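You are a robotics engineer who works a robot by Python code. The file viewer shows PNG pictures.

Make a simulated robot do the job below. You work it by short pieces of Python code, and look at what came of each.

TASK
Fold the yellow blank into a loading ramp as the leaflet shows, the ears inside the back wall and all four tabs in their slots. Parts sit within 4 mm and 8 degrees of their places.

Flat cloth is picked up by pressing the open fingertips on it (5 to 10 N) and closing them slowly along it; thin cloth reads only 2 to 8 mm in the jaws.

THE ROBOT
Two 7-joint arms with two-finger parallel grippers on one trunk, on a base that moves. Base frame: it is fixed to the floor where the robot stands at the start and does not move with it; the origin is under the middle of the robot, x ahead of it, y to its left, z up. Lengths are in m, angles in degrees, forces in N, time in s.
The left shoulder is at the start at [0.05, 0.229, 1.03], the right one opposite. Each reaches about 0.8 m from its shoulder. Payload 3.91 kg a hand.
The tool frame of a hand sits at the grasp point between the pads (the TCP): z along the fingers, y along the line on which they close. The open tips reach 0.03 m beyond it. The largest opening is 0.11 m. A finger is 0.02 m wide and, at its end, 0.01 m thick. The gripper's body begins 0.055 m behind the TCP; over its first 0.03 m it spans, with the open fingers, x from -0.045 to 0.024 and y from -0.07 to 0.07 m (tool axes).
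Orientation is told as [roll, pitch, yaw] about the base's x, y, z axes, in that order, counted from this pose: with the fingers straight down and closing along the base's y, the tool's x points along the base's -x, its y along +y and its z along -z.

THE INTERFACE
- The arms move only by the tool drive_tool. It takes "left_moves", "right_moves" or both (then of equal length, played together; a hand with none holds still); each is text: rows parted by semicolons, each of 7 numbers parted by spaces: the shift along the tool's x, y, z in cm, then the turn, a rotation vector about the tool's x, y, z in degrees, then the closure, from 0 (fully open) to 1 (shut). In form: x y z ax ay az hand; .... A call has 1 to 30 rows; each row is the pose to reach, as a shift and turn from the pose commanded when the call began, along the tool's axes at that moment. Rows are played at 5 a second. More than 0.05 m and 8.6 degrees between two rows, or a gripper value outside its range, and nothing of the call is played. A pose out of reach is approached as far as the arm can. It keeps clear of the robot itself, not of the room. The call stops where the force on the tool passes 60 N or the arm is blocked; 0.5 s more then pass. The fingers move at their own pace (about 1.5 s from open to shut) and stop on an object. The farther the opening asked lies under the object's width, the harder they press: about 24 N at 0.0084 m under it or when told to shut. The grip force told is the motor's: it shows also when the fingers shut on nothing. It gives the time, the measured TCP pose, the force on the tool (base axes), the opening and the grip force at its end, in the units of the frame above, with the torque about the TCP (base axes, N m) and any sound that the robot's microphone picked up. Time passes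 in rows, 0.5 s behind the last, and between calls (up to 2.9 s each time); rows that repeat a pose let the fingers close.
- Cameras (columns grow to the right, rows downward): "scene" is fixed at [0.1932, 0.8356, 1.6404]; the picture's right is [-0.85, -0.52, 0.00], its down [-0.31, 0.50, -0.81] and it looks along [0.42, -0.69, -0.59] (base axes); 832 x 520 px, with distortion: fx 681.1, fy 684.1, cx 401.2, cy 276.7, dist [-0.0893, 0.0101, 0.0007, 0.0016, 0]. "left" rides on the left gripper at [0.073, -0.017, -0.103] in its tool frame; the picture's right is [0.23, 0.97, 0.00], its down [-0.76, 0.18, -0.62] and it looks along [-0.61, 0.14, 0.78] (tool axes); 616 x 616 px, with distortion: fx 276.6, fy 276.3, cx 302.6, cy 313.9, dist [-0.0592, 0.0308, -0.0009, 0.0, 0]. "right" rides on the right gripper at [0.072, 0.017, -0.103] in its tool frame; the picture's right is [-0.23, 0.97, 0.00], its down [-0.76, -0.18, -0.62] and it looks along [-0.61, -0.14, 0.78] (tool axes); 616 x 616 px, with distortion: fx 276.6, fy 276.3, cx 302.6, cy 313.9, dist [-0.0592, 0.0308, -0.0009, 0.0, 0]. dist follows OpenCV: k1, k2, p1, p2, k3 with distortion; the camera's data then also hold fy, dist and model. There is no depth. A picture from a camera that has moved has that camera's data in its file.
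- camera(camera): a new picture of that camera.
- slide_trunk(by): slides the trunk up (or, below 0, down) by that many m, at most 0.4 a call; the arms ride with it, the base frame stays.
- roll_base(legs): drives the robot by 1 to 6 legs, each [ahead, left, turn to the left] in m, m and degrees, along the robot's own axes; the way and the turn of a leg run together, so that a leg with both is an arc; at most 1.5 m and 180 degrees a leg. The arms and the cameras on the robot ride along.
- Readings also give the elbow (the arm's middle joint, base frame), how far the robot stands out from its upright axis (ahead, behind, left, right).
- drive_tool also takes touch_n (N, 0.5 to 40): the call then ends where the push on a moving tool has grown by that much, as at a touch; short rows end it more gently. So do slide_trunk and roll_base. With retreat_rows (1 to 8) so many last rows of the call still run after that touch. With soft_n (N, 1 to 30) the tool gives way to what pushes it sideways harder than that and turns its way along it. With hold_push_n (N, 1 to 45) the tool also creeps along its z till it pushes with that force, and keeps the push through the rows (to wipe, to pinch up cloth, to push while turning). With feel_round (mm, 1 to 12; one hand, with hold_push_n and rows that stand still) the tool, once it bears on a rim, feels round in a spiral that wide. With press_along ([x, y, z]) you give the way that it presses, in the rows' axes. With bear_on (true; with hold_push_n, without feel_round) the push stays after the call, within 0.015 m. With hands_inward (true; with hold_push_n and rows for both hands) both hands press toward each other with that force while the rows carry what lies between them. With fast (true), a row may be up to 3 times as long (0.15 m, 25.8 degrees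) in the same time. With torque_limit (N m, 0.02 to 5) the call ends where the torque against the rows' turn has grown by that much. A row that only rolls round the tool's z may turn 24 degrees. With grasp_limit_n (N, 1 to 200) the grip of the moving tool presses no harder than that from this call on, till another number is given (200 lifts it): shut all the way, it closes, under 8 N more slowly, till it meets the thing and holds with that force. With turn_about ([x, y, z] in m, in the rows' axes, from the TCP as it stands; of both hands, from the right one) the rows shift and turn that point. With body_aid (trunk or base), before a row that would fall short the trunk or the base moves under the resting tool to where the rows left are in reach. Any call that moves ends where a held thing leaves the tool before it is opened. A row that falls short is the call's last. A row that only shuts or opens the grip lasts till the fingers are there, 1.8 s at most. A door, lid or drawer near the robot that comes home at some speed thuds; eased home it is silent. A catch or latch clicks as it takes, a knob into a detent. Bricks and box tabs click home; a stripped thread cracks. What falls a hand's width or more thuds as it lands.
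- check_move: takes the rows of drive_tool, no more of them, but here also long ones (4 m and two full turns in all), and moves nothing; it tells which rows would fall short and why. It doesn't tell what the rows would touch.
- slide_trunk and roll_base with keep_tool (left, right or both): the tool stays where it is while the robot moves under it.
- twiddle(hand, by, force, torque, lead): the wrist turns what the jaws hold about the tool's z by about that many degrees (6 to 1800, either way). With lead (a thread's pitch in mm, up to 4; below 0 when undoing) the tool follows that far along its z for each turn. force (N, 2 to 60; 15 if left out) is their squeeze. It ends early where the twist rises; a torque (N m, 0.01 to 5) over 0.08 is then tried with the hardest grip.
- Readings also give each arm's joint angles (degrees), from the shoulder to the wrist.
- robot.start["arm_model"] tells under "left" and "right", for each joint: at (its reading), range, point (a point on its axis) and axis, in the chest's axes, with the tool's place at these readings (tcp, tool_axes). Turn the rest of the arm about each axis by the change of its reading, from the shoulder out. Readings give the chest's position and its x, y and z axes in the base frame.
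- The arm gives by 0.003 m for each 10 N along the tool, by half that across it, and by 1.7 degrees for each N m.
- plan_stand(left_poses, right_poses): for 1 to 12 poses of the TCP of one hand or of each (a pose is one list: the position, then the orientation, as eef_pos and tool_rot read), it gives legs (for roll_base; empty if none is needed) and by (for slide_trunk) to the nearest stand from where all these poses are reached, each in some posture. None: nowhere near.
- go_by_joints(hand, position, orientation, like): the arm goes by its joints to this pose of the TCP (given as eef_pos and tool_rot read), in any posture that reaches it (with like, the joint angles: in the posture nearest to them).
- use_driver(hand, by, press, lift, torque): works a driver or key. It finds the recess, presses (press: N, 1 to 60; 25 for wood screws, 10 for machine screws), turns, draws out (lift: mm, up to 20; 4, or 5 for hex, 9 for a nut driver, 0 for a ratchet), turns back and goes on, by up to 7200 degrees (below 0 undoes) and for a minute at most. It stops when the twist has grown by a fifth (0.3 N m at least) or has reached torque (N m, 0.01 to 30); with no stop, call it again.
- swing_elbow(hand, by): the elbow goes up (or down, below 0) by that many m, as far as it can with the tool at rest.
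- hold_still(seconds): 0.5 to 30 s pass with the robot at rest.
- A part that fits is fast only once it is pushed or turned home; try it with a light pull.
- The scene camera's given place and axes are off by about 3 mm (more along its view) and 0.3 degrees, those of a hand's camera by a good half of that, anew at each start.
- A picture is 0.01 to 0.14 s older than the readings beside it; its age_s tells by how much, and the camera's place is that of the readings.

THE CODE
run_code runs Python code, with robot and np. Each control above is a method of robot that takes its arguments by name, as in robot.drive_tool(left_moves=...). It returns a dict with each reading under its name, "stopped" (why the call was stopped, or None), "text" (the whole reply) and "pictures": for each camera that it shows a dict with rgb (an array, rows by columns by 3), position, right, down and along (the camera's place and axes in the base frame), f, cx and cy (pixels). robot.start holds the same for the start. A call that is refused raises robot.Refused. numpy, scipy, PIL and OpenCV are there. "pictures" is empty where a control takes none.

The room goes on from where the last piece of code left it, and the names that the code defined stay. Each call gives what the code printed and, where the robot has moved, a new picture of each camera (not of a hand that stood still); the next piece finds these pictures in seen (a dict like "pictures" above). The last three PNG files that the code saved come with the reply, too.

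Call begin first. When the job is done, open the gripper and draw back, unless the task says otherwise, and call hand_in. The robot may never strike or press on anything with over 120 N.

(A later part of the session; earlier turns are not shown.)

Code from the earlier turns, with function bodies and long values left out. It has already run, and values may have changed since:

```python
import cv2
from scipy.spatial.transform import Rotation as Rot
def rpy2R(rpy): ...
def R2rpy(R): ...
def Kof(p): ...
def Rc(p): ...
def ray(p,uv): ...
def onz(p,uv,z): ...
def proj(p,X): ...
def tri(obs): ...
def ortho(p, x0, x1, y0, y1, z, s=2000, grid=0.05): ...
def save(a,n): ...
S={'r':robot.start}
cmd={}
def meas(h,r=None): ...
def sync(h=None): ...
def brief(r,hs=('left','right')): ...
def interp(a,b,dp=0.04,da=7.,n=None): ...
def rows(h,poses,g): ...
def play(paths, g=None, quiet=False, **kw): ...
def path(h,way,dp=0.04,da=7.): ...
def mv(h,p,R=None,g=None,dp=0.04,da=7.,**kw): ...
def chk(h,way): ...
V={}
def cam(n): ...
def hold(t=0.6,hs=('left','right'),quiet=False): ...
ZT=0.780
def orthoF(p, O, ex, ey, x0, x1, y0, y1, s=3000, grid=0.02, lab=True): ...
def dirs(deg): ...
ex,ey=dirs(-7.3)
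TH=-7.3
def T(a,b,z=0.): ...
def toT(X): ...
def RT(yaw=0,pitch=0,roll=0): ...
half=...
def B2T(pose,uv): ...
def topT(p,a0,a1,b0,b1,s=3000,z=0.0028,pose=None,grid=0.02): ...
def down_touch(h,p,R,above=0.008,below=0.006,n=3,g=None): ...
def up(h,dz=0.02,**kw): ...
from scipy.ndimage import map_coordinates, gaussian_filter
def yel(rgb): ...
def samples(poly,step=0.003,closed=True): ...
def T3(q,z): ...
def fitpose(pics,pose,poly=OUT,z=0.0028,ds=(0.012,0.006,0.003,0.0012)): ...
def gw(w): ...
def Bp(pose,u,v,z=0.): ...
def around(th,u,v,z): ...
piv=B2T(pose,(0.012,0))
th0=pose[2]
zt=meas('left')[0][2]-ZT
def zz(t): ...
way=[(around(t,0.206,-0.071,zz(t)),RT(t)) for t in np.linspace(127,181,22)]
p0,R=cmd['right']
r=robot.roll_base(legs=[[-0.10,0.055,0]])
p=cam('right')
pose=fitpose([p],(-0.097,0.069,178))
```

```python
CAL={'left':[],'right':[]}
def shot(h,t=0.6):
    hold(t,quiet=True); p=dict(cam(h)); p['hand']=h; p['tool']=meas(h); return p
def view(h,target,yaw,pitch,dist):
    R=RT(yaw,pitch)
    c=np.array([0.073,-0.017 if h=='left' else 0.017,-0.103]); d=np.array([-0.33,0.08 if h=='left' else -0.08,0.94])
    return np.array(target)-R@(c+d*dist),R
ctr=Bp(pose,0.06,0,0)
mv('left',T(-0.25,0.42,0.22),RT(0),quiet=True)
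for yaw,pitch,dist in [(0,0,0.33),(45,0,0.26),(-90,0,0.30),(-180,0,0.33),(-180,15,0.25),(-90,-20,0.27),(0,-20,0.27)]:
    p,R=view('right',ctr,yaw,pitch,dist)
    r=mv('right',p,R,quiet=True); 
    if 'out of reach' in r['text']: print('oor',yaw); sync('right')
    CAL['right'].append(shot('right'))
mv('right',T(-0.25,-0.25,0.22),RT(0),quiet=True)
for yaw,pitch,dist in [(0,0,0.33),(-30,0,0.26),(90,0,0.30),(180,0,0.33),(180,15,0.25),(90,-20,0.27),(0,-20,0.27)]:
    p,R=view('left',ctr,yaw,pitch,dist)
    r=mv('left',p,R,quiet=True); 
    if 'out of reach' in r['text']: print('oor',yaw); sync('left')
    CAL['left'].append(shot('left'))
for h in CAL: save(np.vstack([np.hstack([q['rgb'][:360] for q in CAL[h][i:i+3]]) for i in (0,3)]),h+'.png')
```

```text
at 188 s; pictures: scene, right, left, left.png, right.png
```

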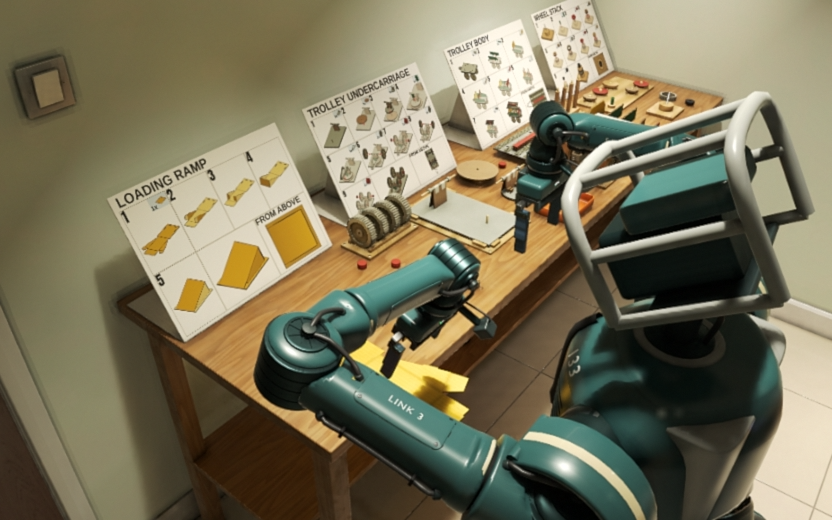

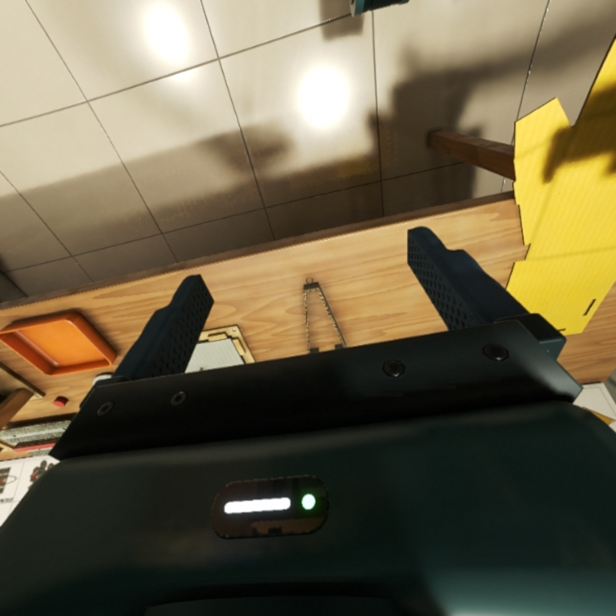

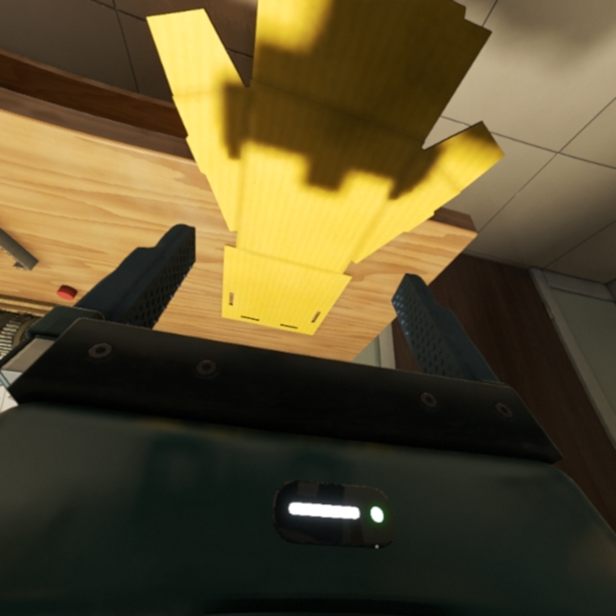

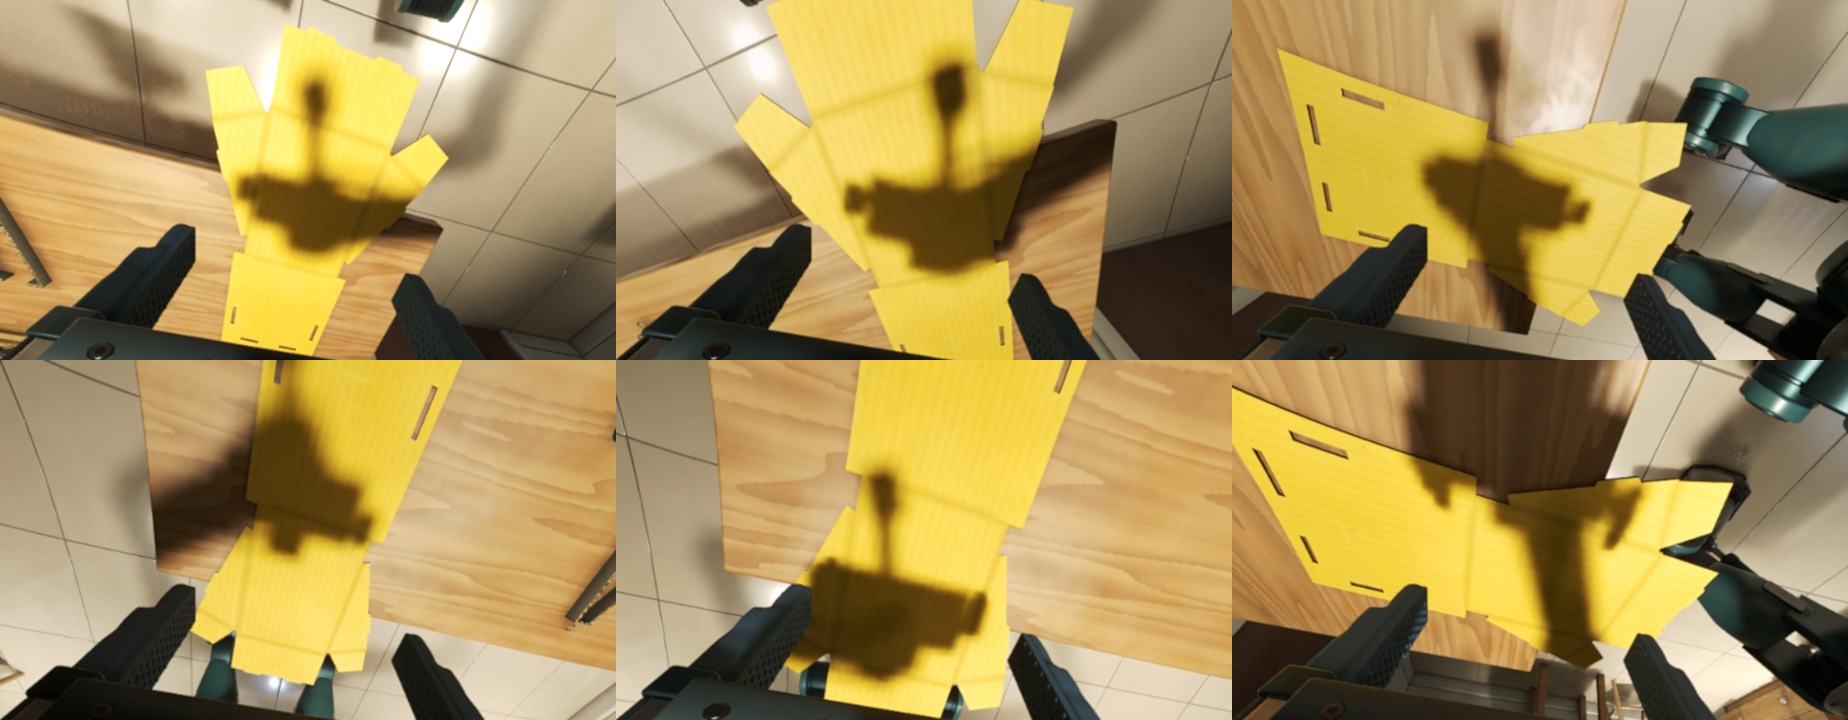

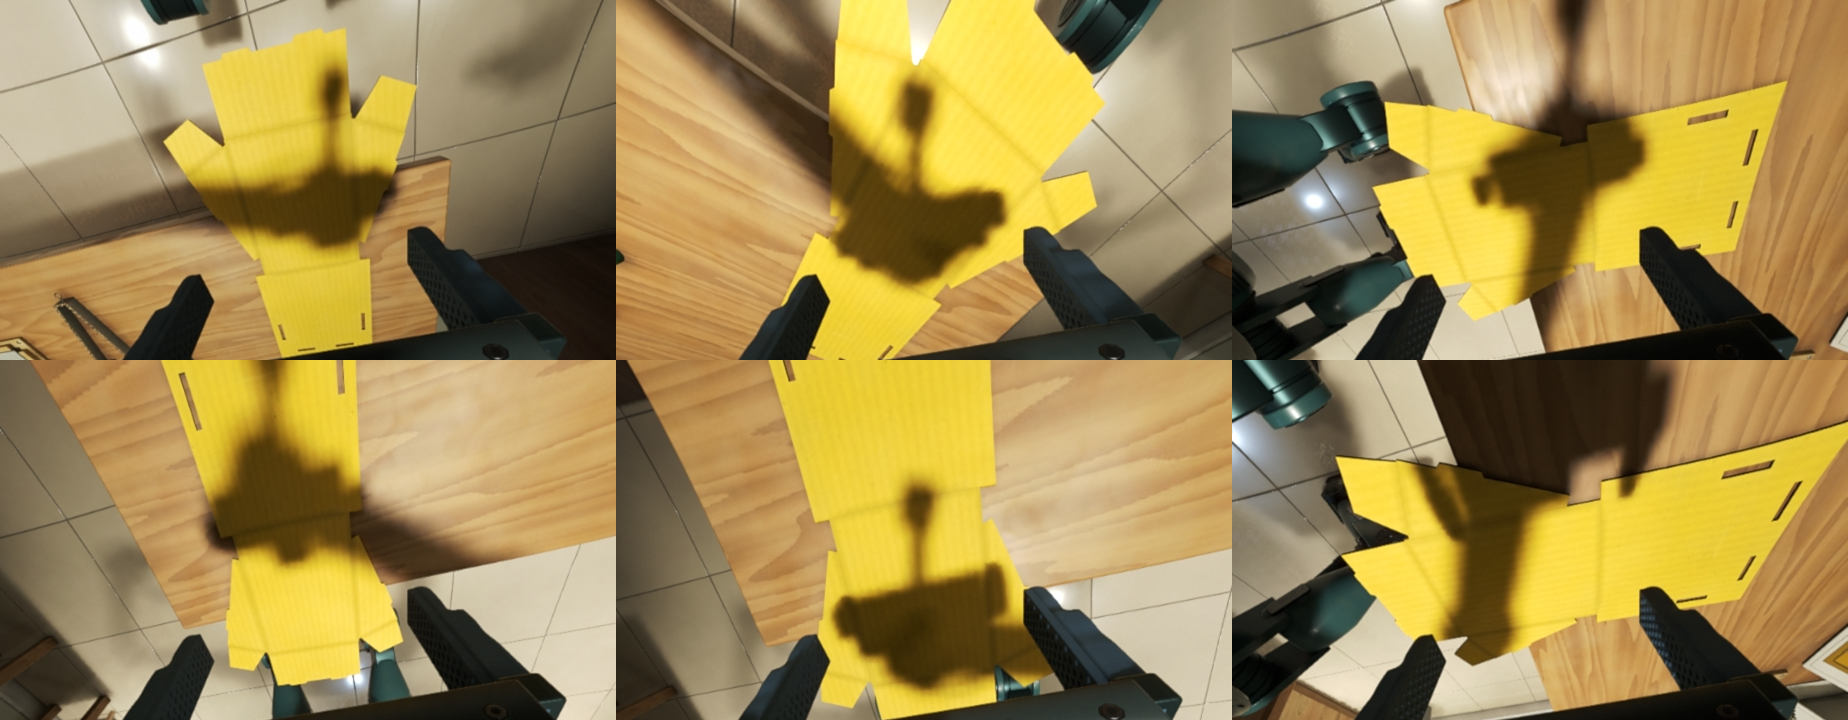

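```python
from scipy.optimize import least_squares
CORR={'left':np.zeros(6),'right':np.zeros(6)}
def corr(p,c=None):
    c=CORR[p['hand']] if c is None else c
    q=dict(p); M=Rc(p)
    q['position']=np.array(p['position'])+M.T@(c[:3]/1000)
    M2=Rot.from_rotvec(c[3:],degrees=True).as_matrix()@M
    q['right'],q['down'],q['along']=M2
    return q
H0=np.array(half,float)
def outline(dH=None):
    Hh=H0+(0 if dH is None else dH); return np.vstack([Hh,Hh[::-1]*[1,-1]])/1000
def edge_obs(p,pose,poly,z=0.003,W=7):
    obs=[]; img=p['rgb'].astype(float); n=len(poly)
    for i in range(n):
        a,b=poly[i],poly[(i+1)%n]; L=np.linalg.norm(b-a)
        if L<0.012: continue
        d=(b-a)/L; nin=np.array([d[1],-d[0]])
        for t in np.arange(0.005,L-0.004,0.005)/L:
            X=T3(B2T(pose,[a+(b-a)*t,a+(b-a)*t+d*0.001,a+(b-a)*t+nin*0.001]),z)
            if (p['position']-X[0])@(X[2]-X[0])<0: continue
            if ((X[0]-p['position'])@Rc(p)[2])<0.05: continue
            u=proj(p,X); tg=u[1]-u[0]; tg/=np.linalg.norm(tg); nn=np.array([tg[1],-tg[0]])
            if nn@(u[2]-u[0])<0: nn=-nn
            if not(12<u[0,0]<604 and 12<u[0,1]<330): continue
            s=np.arange(-W,W+.01,.25); pts=u[0]+s[:,None]*nn
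            pr=np.stack([map_coordinates(img[...,c],pts[:,::-1].T,order=1) for c in range(3)],1)
            o,ii=pr[:5].mean(0),pr[-5:].mean(0)
            if ii[2]/ii[1]>0.45 or ii[1]<120 or o[2]/(o[1]+1)<0.5 or o[0]<90: continue
            f=(pr-o)@(ii-o)/((ii-o)@(ii-o)); k=np.where((f[:-1]<.5)&(f[1:]>=.5))[0]
            if len(k)!=1: continue
            k=k[0]; s0=s[k]+.25*(.5-f[k])/(f[k+1]-f[k])
            obs.append((i,t,*(u[0]+s0*nn),*nn))
    return np.array(obs)
allp=CAL['left']+CAL['right']
x=np.r_[np.zeros(12),pose[0]*1000,pose[1]*1000,pose[2],np.zeros(H0.size),0.]
def unpack(x): return {'left':x[:6],'right':x[6:12]},(x[12]/1000,x[13]/1000,x[14]),outline(x[15:-1].reshape(-1,2)),0.003+x[-1]/1000
for it in range(3):
    C,ps,poly,z=unpack(x)
    OB=[edge_obs(corr(p,C[p['hand']]),ps,poly,z,W=7 if it==0 else 5) for p in allp]
    def res(x,split=False):
        C,ps,poly,z=unpack(x); out=[]
        for p,o in zip(allp,OB):
            i=o[:,0].astype(int); q=poly[i]+(poly[(i+1)%len(poly)]-poly[i])*o[:,1:2]
            u=proj(corr(p,C[p['hand']]),T3(B2T(ps,q),z)); out.append(((u-o[:,2:4])*o[:,4:6]).sum(1))
        if split: return out
        return np.concatenate(out+[x[:12]/np.array([2,2,2,.2,.2,.2]*2)*1.0,x[15:-1]*0.7,x[-1:]*2])
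    x=least_squares(res,x,loss='soft_l1',f_scale=0.7).x
    print([ (len(o),round(float(np.sqrt((o**2).mean())),2)) for o in res(x,True)])
C,ps,poly,z=unpack(x); print(C,ps,z); print((poly[:len(H0)]*1000).round(1).tolist())
```

```text
[(85, 1.28), (34, 1.43), (61, 0.79), (62, 1.06), (52, 0.5), (64, 1.24), (97, 1.24), (102, 1.15), (73, 0.84), (71, 0.76), (110, 0.49), (67, 1.0), (69, 0.84), (102, 0.98)]
[(84, 0.22), (38, 1.05), (61, 0.66), (64, 1.07), (52, 0.24), (66, 0.46), (102, 0.74), (114, 0.49), (78, 0.83), (71, 0.75), (109, 0.5), (71, 0.99), (70, 0.41), (112, 0.85)]
[(85, 0.23), (37, 1.05), (62, 0.72), (64, 1.09), (53, 0.26), (67, 0.45), (103, 0.8), (113, 0.49), (79, 0.96), (71, 0.75), (109, 0.51), (70, 0.96), (69, 0.4), (112, 0.84)]
{'left': array([-0.3479,  0.6224,  1.6876,  0.0592,  0.0695, -0.3768]), 'right': array([ 1.3269, -0.088 ,  0.8452,  0.0956,  0.3507, -0.3579])} (np.float64(-0.09254689183764629), np.float64(0.07019404534407984), np.float64(176.48797585874752)) 0.0018381942716515194
[[-154.6, -0.0], [-155.0, 72.4], [0.8, 72.4], [0.5, 60.1], [25.0, 60.0], [21.9, 67.3], [78.0, 90.0], [78.5, 93.9], [103.3, 102.9], [106.2, 101.4], [127.9, 109.2], [161.7, 118.3], [174.0, 87.9], [146.6, 63.5], [147.0, 60.1], [206.5, 60.0], [207.3, 42.0], [209.7, 41.0], [209.8, 19.0], [207.3, 18.0], [206.5, 0.0]]
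at 188 s; pictures: none, as the robot has not moved
```

```python
CORR.update(C); pose=ps; OUT=poly
def shot(h,t=0.6):
    if t: hold(t,quiet=True)
    p=dict(cam(h)); p['hand']=h; p['tool']=meas(h); return corr(p)
Z=np.array([0,0,1.])
def axes(pose):
    U,Vv=dirs(TH+pose[2]); return T(pose[0],pose[1],0.0015),U,Vv
def frame(z,x):
    z=np.array(z,float); z/=np.linalg.norm(z); x=np.array(x,float); x=x-z*(x@z); x/=np.linalg.norm(x)
    return np.c_[x,np.cross(z,x),z]
Ob,U,Vv=axes(pose)
mv('left',T(-0.22,0.30,0.16),RT(0),g=1.0,quiet=True)
Rh=RT(pose[2]-360)
mv('right',T(-0.2,-0.1,0.18),RT(-90),g=gw(0.045),quiet=True)
mv('right',Bp(pose,0.060,0,0.08),Rh,quiet=True)
r=down_touch('right',Bp(pose,0.060,0,0.033),Rh)
r=play({'right':[cmd['right']]*8},hold_push_n=18,bear_on=True)
def sideR(s,tilt=45):
    t=np.radians(tilt); inw=-s*Vv
    return frame(inw*np.cos(t)-Z*np.sin(t),Z)
TIP=np.array([0.01,0,0.03])
def side_pt(s,phi,r=0.037,u=0.113):
    f=np.radians(phi); out=s*Vv
    return Ob+U*u+out*0.06+r*(np.cos(f)*out+np.sin(f)*Z)+0.0015*(np.sin(f)*out-np.cos(f)*Z)
Rs=sideR(-1); print(R2rpy(Rs))
pre=Ob+U*0.113-Vv*0.135+Z*0.03
mv('left',T(-0.22,0.30,0.16),RT(80),quiet=True)
chk('left',[(pre-Rs@TIP,Rs),(side_pt(-1,-20)-Rs@TIP,Rs),(side_pt(-1,50)-Rs@TIP,Rs),(side_pt(-1,115)-Rs@TIP,Rs)])
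```

```text
t 201.4 stopped: None
  right [0.6663, 0.126, 0.8141] [0.0, 0.1, 169.4] F [-3.6, -0.9, 18.1] T [-0.08, 0.15, 0.17] w 0.0444 gf 0.1
  >> right joints allow a turn about the tool's z of: [120.0, -240.0]
[-0.    45.    79.188]
every row is in reach
at 205 s; pictures: scene, right, left
```

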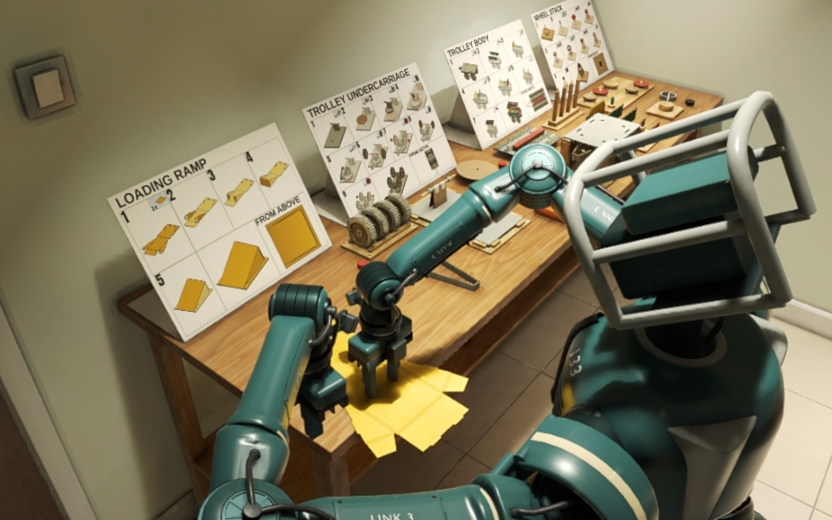

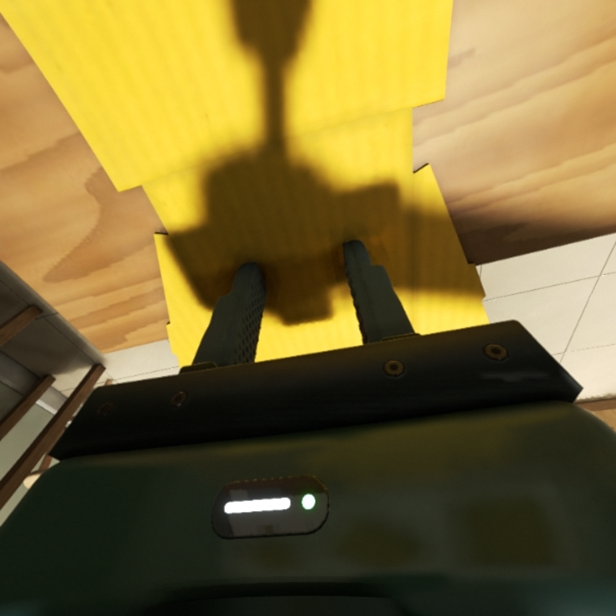

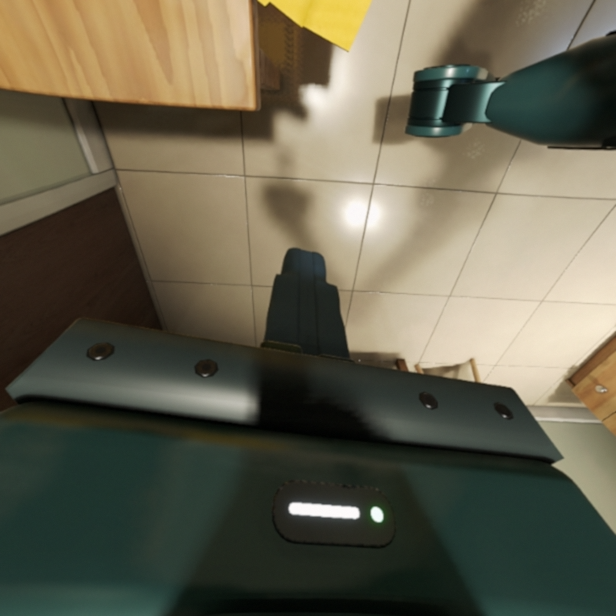

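```python
def side_pt(s,phi,r=0.037,u=0.117):
    f=np.radians(phi); out=s*Vv
    return Ob+U*u+out*0.06+r*(np.cos(f)*out+np.sin(f)*Z)+0.0015*(np.sin(f)*out-np.cos(f)*Z)
def settle(h,p=None,R=None,n=1):
    # re-aim so that the measured pose is the wanted one (free air only)
    if p is None: p,R=cmd[h]
    for i in range(n):
        hold(0.5,quiet=True); sync(h); play({h:[(np.array(p),R)]},quiet=True)
pre=Ob+U*0.117-Vv*0.135+Z*0.03
mv('left',pre-Rs@TIP,Rs,quiet=True); settle('left')
mv('left',Ob+U*0.117-Vv*0.125-Z*0.016-Rs@TIP,Rs,dp=0.01,touch_n=5)
V['s0']=shot('left')
r=mv('left',side_pt(-1,-20)-Rs@TIP,Rs,dp=0.005,touch_n=5)
for ph in (0,15,30,50):
    r=mv('left',side_pt(-1,ph)-Rs@TIP,Rs,dp=0.003,touch_n=8,quiet=True); r2=hold(1,quiet=True)
    print(ph,r['stopped'],r2['left_wrist_force'],r2['right_wrist_force'])
save(V['s0']['rgb'],'a.png')
```

```text
t 210.0 stopped: None
  left [0.6397, 0.289, 0.7787] [0.5, 45.1, 79.7] F [0.2, -0.4, -0.8] T [0.01, -0.02, -0.03] w 0.0002 gf 19.0
  >> left joints allow a turn about the tool's z of: [100.0, -270.0]
t 212.5 stopped: None
  left [0.633, 0.2586, 0.779] [0.4, 45.1, 79.7] F [0.9, -0.4, -0.2] T [0.0, 0.03, 0.01] w 0.0002 gf 18.7
  >> left joints allow a turn about the tool's z of: [110.0, -270.0]
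0 None [0.6, 0.5, 0.0] [-3.5, -0.3, 17.4]
15 None [-0.5, 1.3, -2.1] [-4.3, -0.4, 17.3]
30 None [0.4, 0.9, -0.5] [-4.4, -1.2, 18.3]
50 None [-0.8, 1.4, -1.7] [-3.7, -1.0, 18.8]
at 222 s; pictures: scene, left, a.png
```

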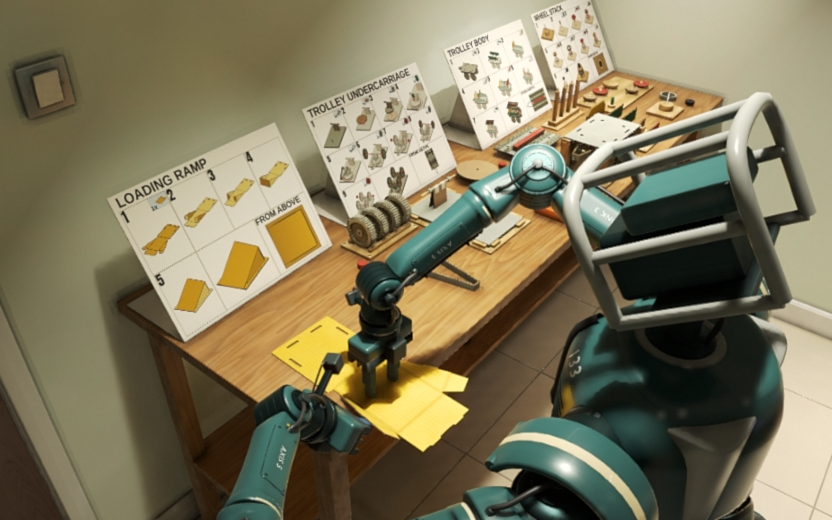

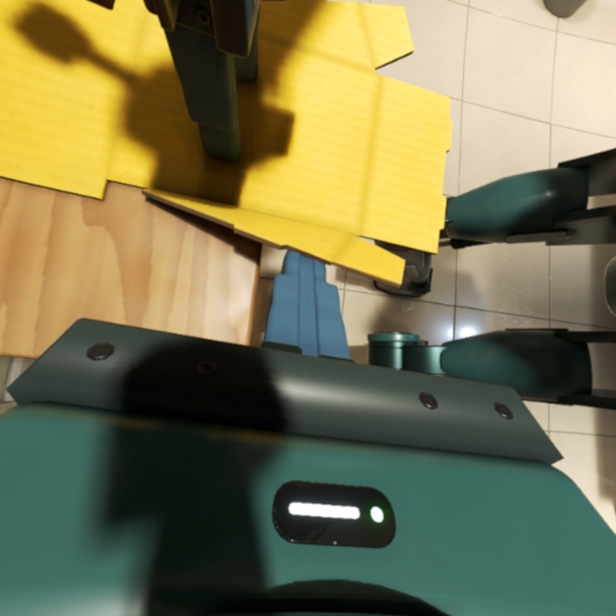

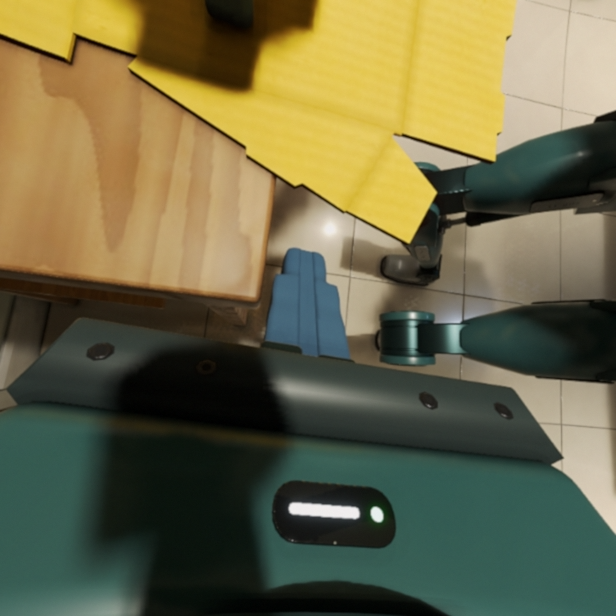

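```python
def rotm(pt,d,ang):
    d=np.array(d,float); d/=np.linalg.norm(d); M=np.eye(4); R=Rot.from_rotvec(d*ang,degrees=True).as_matrix(); M[:3,:3]=R; M[:3,3]=np.array(pt)-R@np.array(pt); return M
PAN={'deck':[(0.5,-60),(0.5,60),(151,60),(151,-60)],
 'base':[(-155,-72.4),(-155,72.4),(0.5,72.4),(0.5,-72.4)],
 'back':[(151,-60),(151,60),(206.5,60),(206.5,42),(209.7,41),(209.7,19),(206.5,18),(206.5,-18),(209.7,-19),(209.7,-41),(206.5,-42),(206.5,-60)],
 'side':[(25,60),(21.9,67.3),(78,90),(78.3,93.7),(103.3,103.3),(106.2,101.2),(127.9,109.2),(147.7,60)],
 'ear':[(146.4,63.3),(127.9,109.2),(161.7,118.3),(174,87.9)]}
SLOTS=[[(-83.5,s*57.5),(-83.5,s*62.5),(-115.5,s*62.5),(-115.5,s*57.5)] for s in (1,-1)]+[[(-139.2,s*16),(-139.2,s*44),(-144.2,s*44),(-144.2,s*16)] for s in (1,-1)]
def panels(pose,A,hz=0.0):
    # A: dict aL,aR,eL,eR,back,main ; base lies on the table ; L is v<0
    O_,U_,V_=axes(pose); W=np.eye(4); W[:3,:3]=np.c_[U_,V_,Z]/1000; W[:3,3]=O_
    D=W@rotm((0.5,0,hz),(0,-1,0),A.get('main',0))
    out={'base':(W,PAN['base']),'deck':(D,PAN['deck']),'back':(D@rotm((151,0,0),(0,-1,0),A.get('back',0)),PAN['back'])}
    for s,k in ((-1,'L'),(1,'R')):
        Mi=np.diag([1,s,1,1.]); Sd=D@Mi@rotm((0,60,0),(1,0,0),A.get('a'+k,0))
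        out['side'+k]=(Sd,PAN['side']); out['ear'+k]=(Sd@rotm((146.4,63.3,0),(18.5,-45.9,0),A.get('e'+k,0)),PAN['ear'])
    for i,sl in enumerate(SLOTS): out['slot%d'%i]=(W,sl)
    return out
def P3(M,poly,w): 
    q=np.array(poly,float); return (np.c_[q,np.full(len(q),w),np.ones(len(q))]@M.T)[:,:3]
def overlay(p,pose,A,box=(0,0,616,360),k=2.5,only=None,hz=0.0,draw=True):
    x0,y0,x1,y1=box
    im=cv2.resize(np.ascontiguousarray(p['rgb'][y0:y1,x0:x1]),None,fx=k,fy=k,interpolation=cv2.INTER_CUBIC)
    if draw:
      for n,(M,poly) in panels(pose,A,hz).items():
        if only and not n.startswith(tuple(only)): continue
        for w,col in ((1.5,(255,0,0)),(-1.5,(0,80,255))):
            if n.startswith('slot') and w<0: continue
            X=P3(M,poly,w); X=np.vstack([np.linspace(X[i],X[(i+1)%len(X)],8) for i in range(len(X))])
            if ((X-p['position'])@Rc(p)[2]).min()<0.02: continue
            u=(proj(p,X)-[x0,y0]+.5)*k-.5
            if np.abs(u).max()>1e4: continue
            cv2.polylines(im,[np.round(u*16).astype(np.int32)],True,col,1,cv2.LINE_AA,4)
    return im
way=[(side_pt(-1,ph)-Rs@TIP,Rs) for ph in np.arange(55,91,5)]
r=play({'left':way},touch_n=8,quiet=True); r=hold(1)
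V['s1']=shot('left',0)
mv('left',side_pt(-1,90)-Vv*0.03-Z*0.005-Rs@TIP,Rs,dp=0.004,quiet=True)
V['s2']=shot('left',2)
save(overlay(V['s1'],pose,{'aL':90}),'a.png'); save(overlay(V['s2'],pose,{'aL':75}),'b.png')
```

```text
t 224.7 stopped: None
  left [0.6267, 0.2273, 0.8285] [0.4, 45.1, 79.7] F [0.1, 2.3, 0.3] T [0.05, -0.03, 0.0] w 0.0002 gf 19.0
  right [0.6667, 0.1261, 0.8141] [-0.1, 0.2, 169.2] F [-3.2, -1.8, 17.7] T [-0.06, 0.11, 0.06] w 0.0444 gf 0.1
at 229 s; pictures: scene, left, a.png, b.png
```

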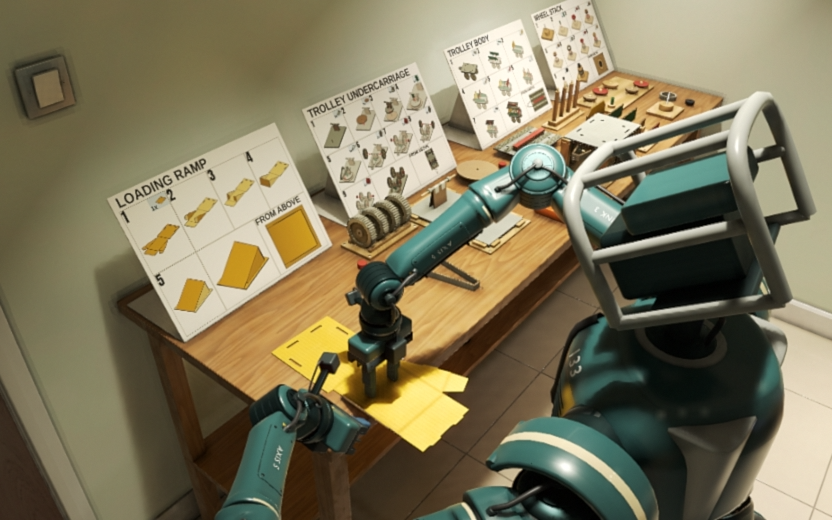

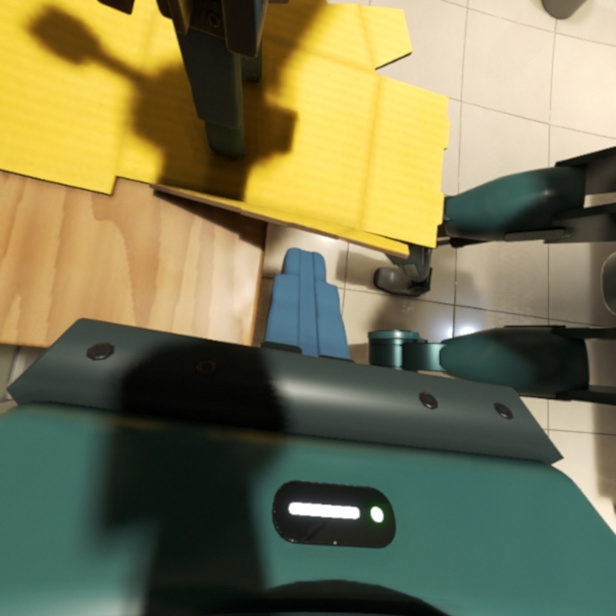

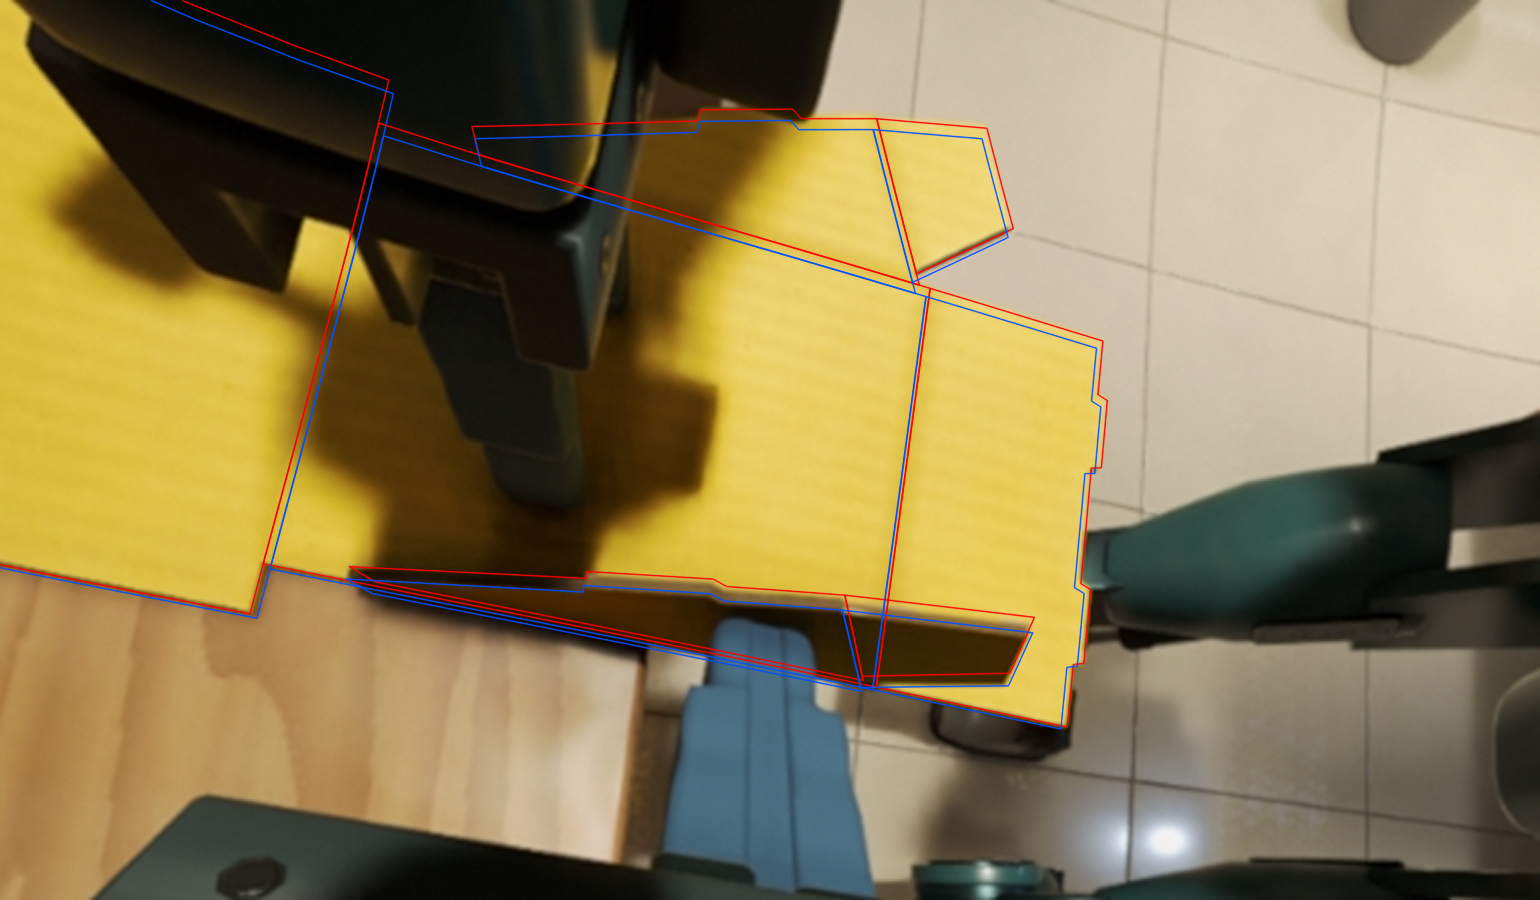

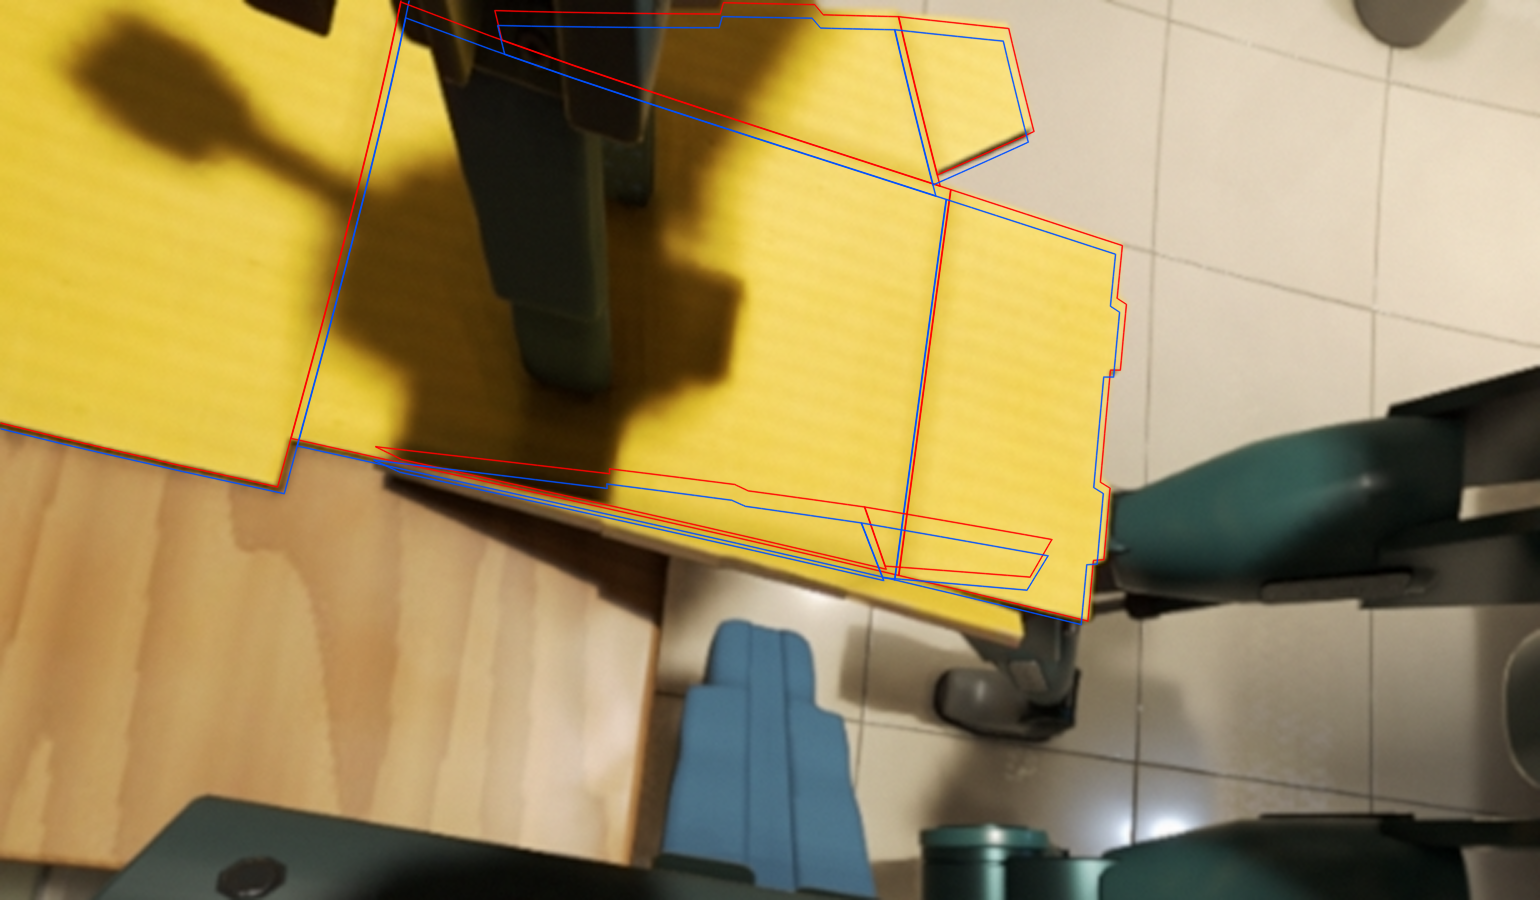

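```python
def fitang(p,pose,A,key,panel,pt,w,uv):
    # angle 'key' for which model point pt (mm, panel coords, face w) lands on pixel uv
    from scipy.optimize import minimize_scalar
    def e(a):
        B=dict(A); B[key]=a; M,_=panels(pose,B)[panel]; return np.linalg.norm(proj(p,P3(M,[pt],w))[0]-uv)
    g=np.arange(-10,175,2.); a0=g[np.argmin([e(a) for a in g])]
    r=minimize_scalar(e,bounds=(a0-3,a0+3),method='bounded'); return round(r.x,1),round(r.fun,1)
print(fitang(V['s2'],pose,{},'aL','sideL',(127.9,109.2),0,np.array([850,592])/2.5))
def fold_side(h,s,to,frm,back=0.045,u=0.117,r=0.037):
    Rs=sideR(s)
    way=path(h,[(side_pt(s,frm,r,u)-Rs@TIP,Rs)],dp=0.005)+[(side_pt(s,ph,r,u)-Rs@TIP,Rs) for ph in np.linspace(frm,to,int((to-frm)/5)+2)[1:]]
    rr=play({h:way},touch_n=8,quiet=True)
    if rr['stopped']: print(rr['stopped'])
    rr=hold(0.6,[h]); a=shot(h,0)
    way=[(side_pt(s,ph,r,u)-Rs@TIP,Rs) for ph in np.linspace(to,to-45,8)[1:]]
    play({h:way},quiet=True)
    mv(h,side_pt(s,90)+s*Vv*0.025+Z*0.0-Rs@TIP,Rs,dp=0.01,quiet=True)
    return a,shot(h,1.5)
V['s3'],V['s4']=fold_side('left',-1,112,50)
save(overlay(V['s3'],pose,{'aL':112},only=['deck','sideL','earL','back']),'a.png'); save(overlay(V['s4'],pose,{'aL':80},only=['deck','sideL','earL','back']),'b.png')
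```

```text
(np.float64(58.2), np.float64(2.7))
t 232.7 stopped: None
  left [0.625, 0.2124, 0.829] [0.3, 45.1, 79.7] F [-0.1, 1.5, 0.7] T [0.02, 0.0, 0.04] w 0.0002 gf 19.3
at 237 s; pictures: scene, left, a.png, b.png
```

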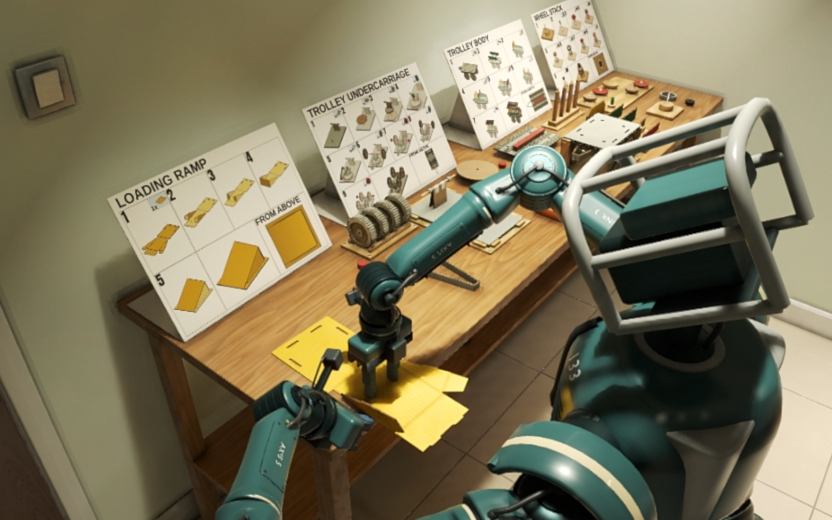

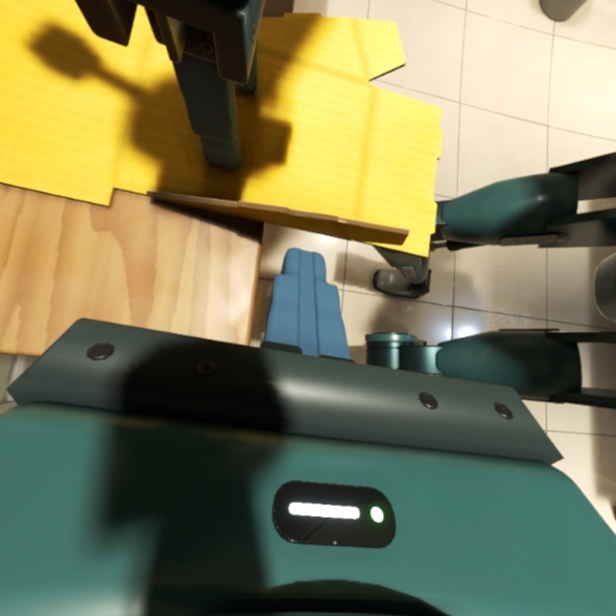

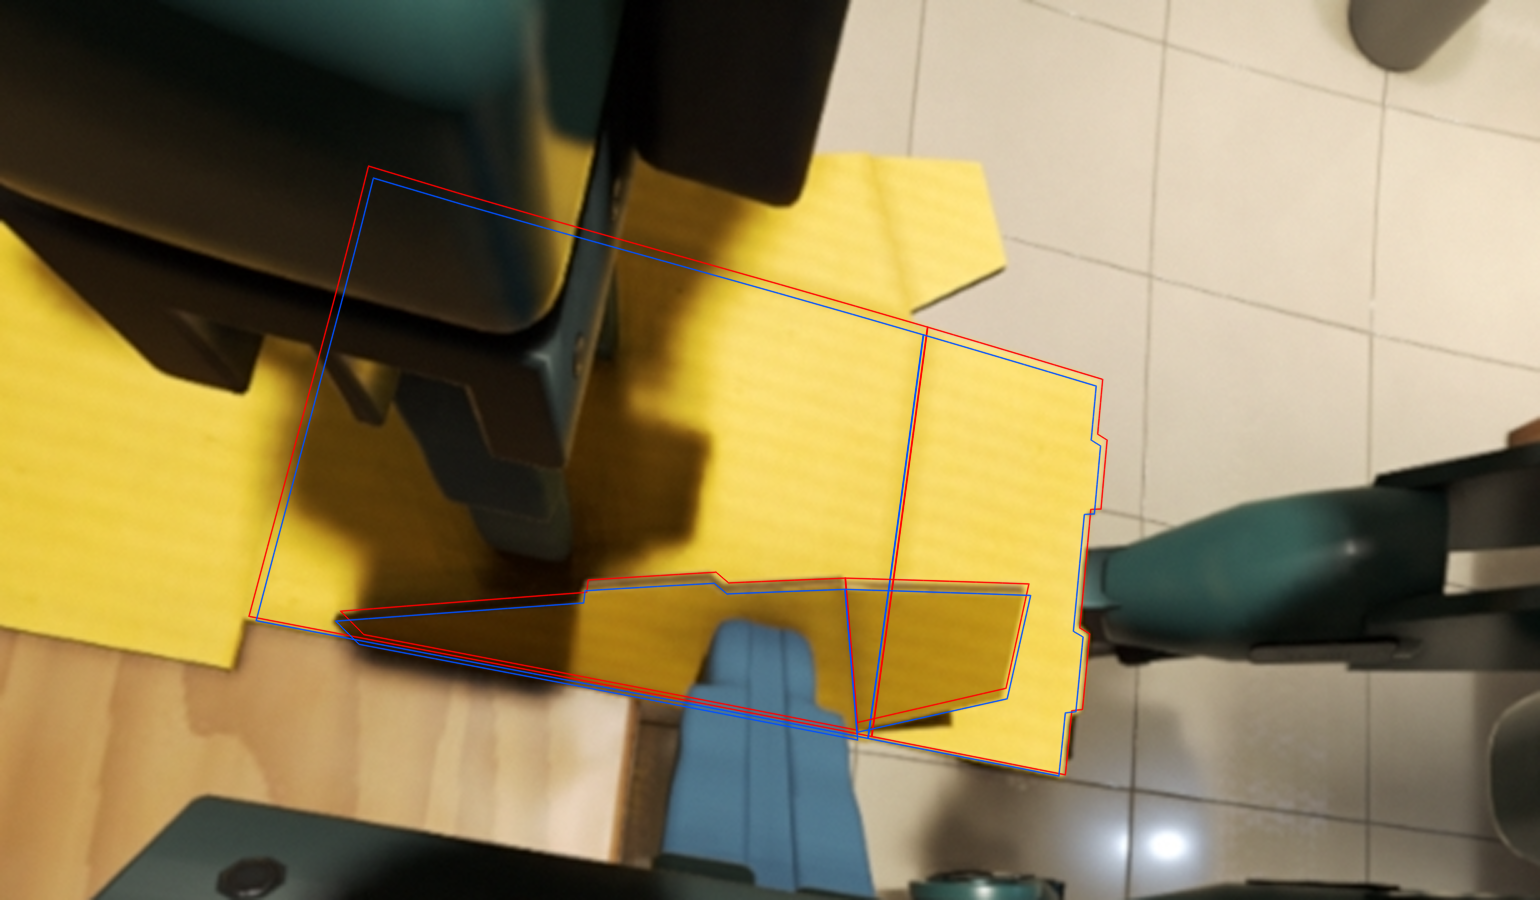

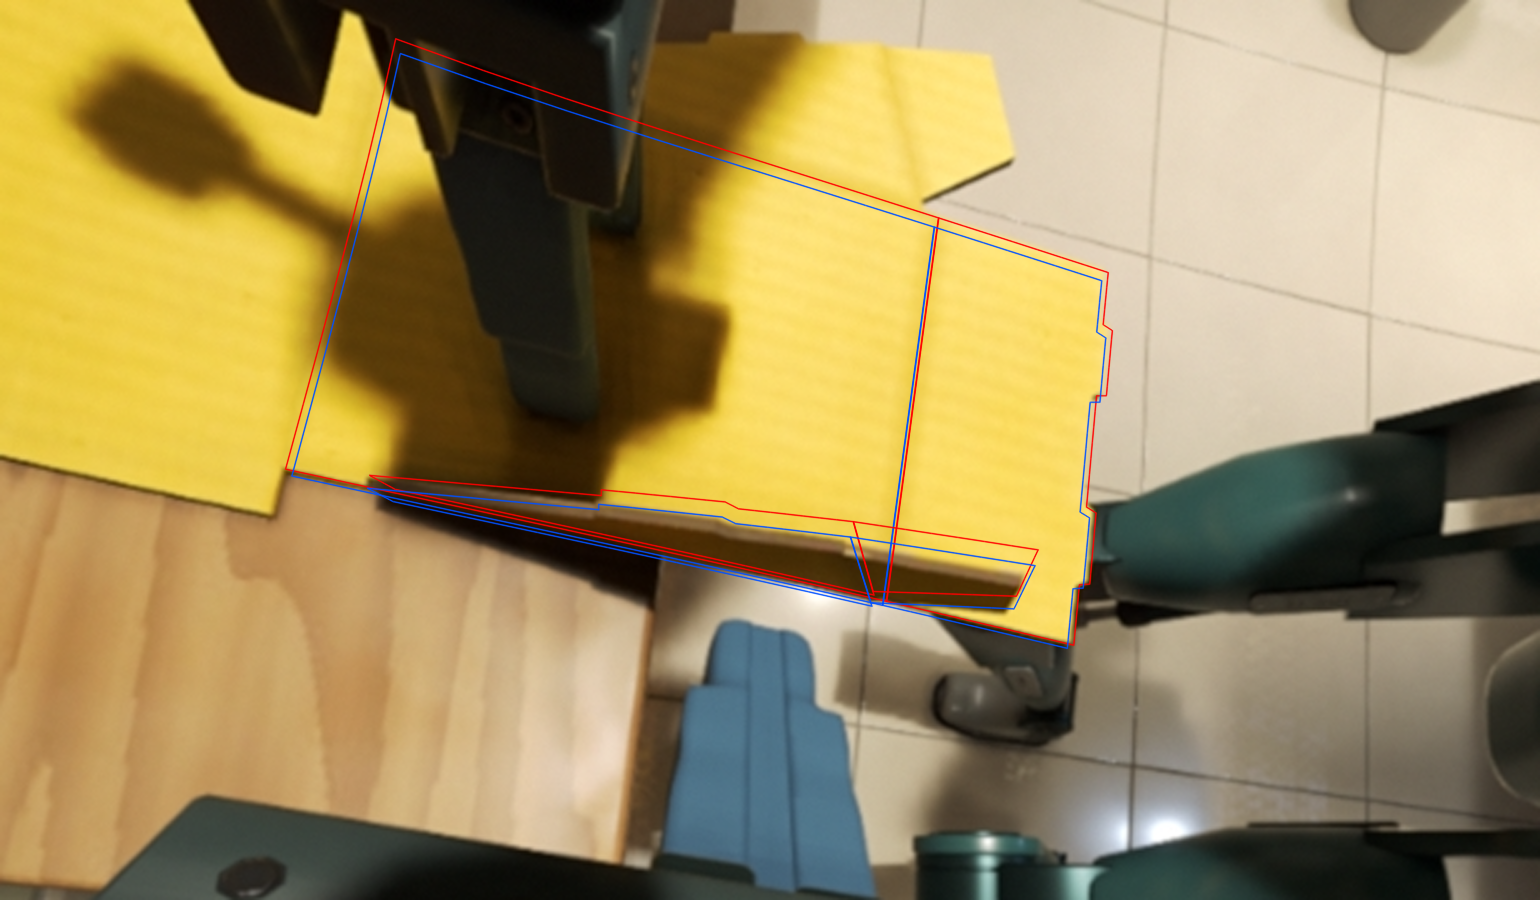

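```python
print(fitang(V['s4'],pose,{},'aL','sideL',(127.9,109.2),0,np.array([845,546])/2.5))
chk('left',[(side_pt(-1,130)-Rs@TIP,Rs)])
V['s5'],V['s6']=fold_side('left',-1,124,70)
save(overlay(V['s5'],pose,{'aL':124},only=['deck','sideL','earL','back']),'a.png'); save(overlay(V['s6'],pose,{'aL':86},box=(180,150,460,290),k=5,only=['deck','sideL','earL','back']),'b.png')
```

```text
(np.float64(75.9), np.float64(0.9))
every row is in reach
t 240.7 stopped: None
  left [0.6242, 0.2063, 0.8247] [0.4, 45.0, 79.8] F [1.2, 2.3, 1.7] T [0.03, 0.01, -0.02] w 0.0002 gf 19.2
at 245 s; pictures: scene, a.png, b.png
```

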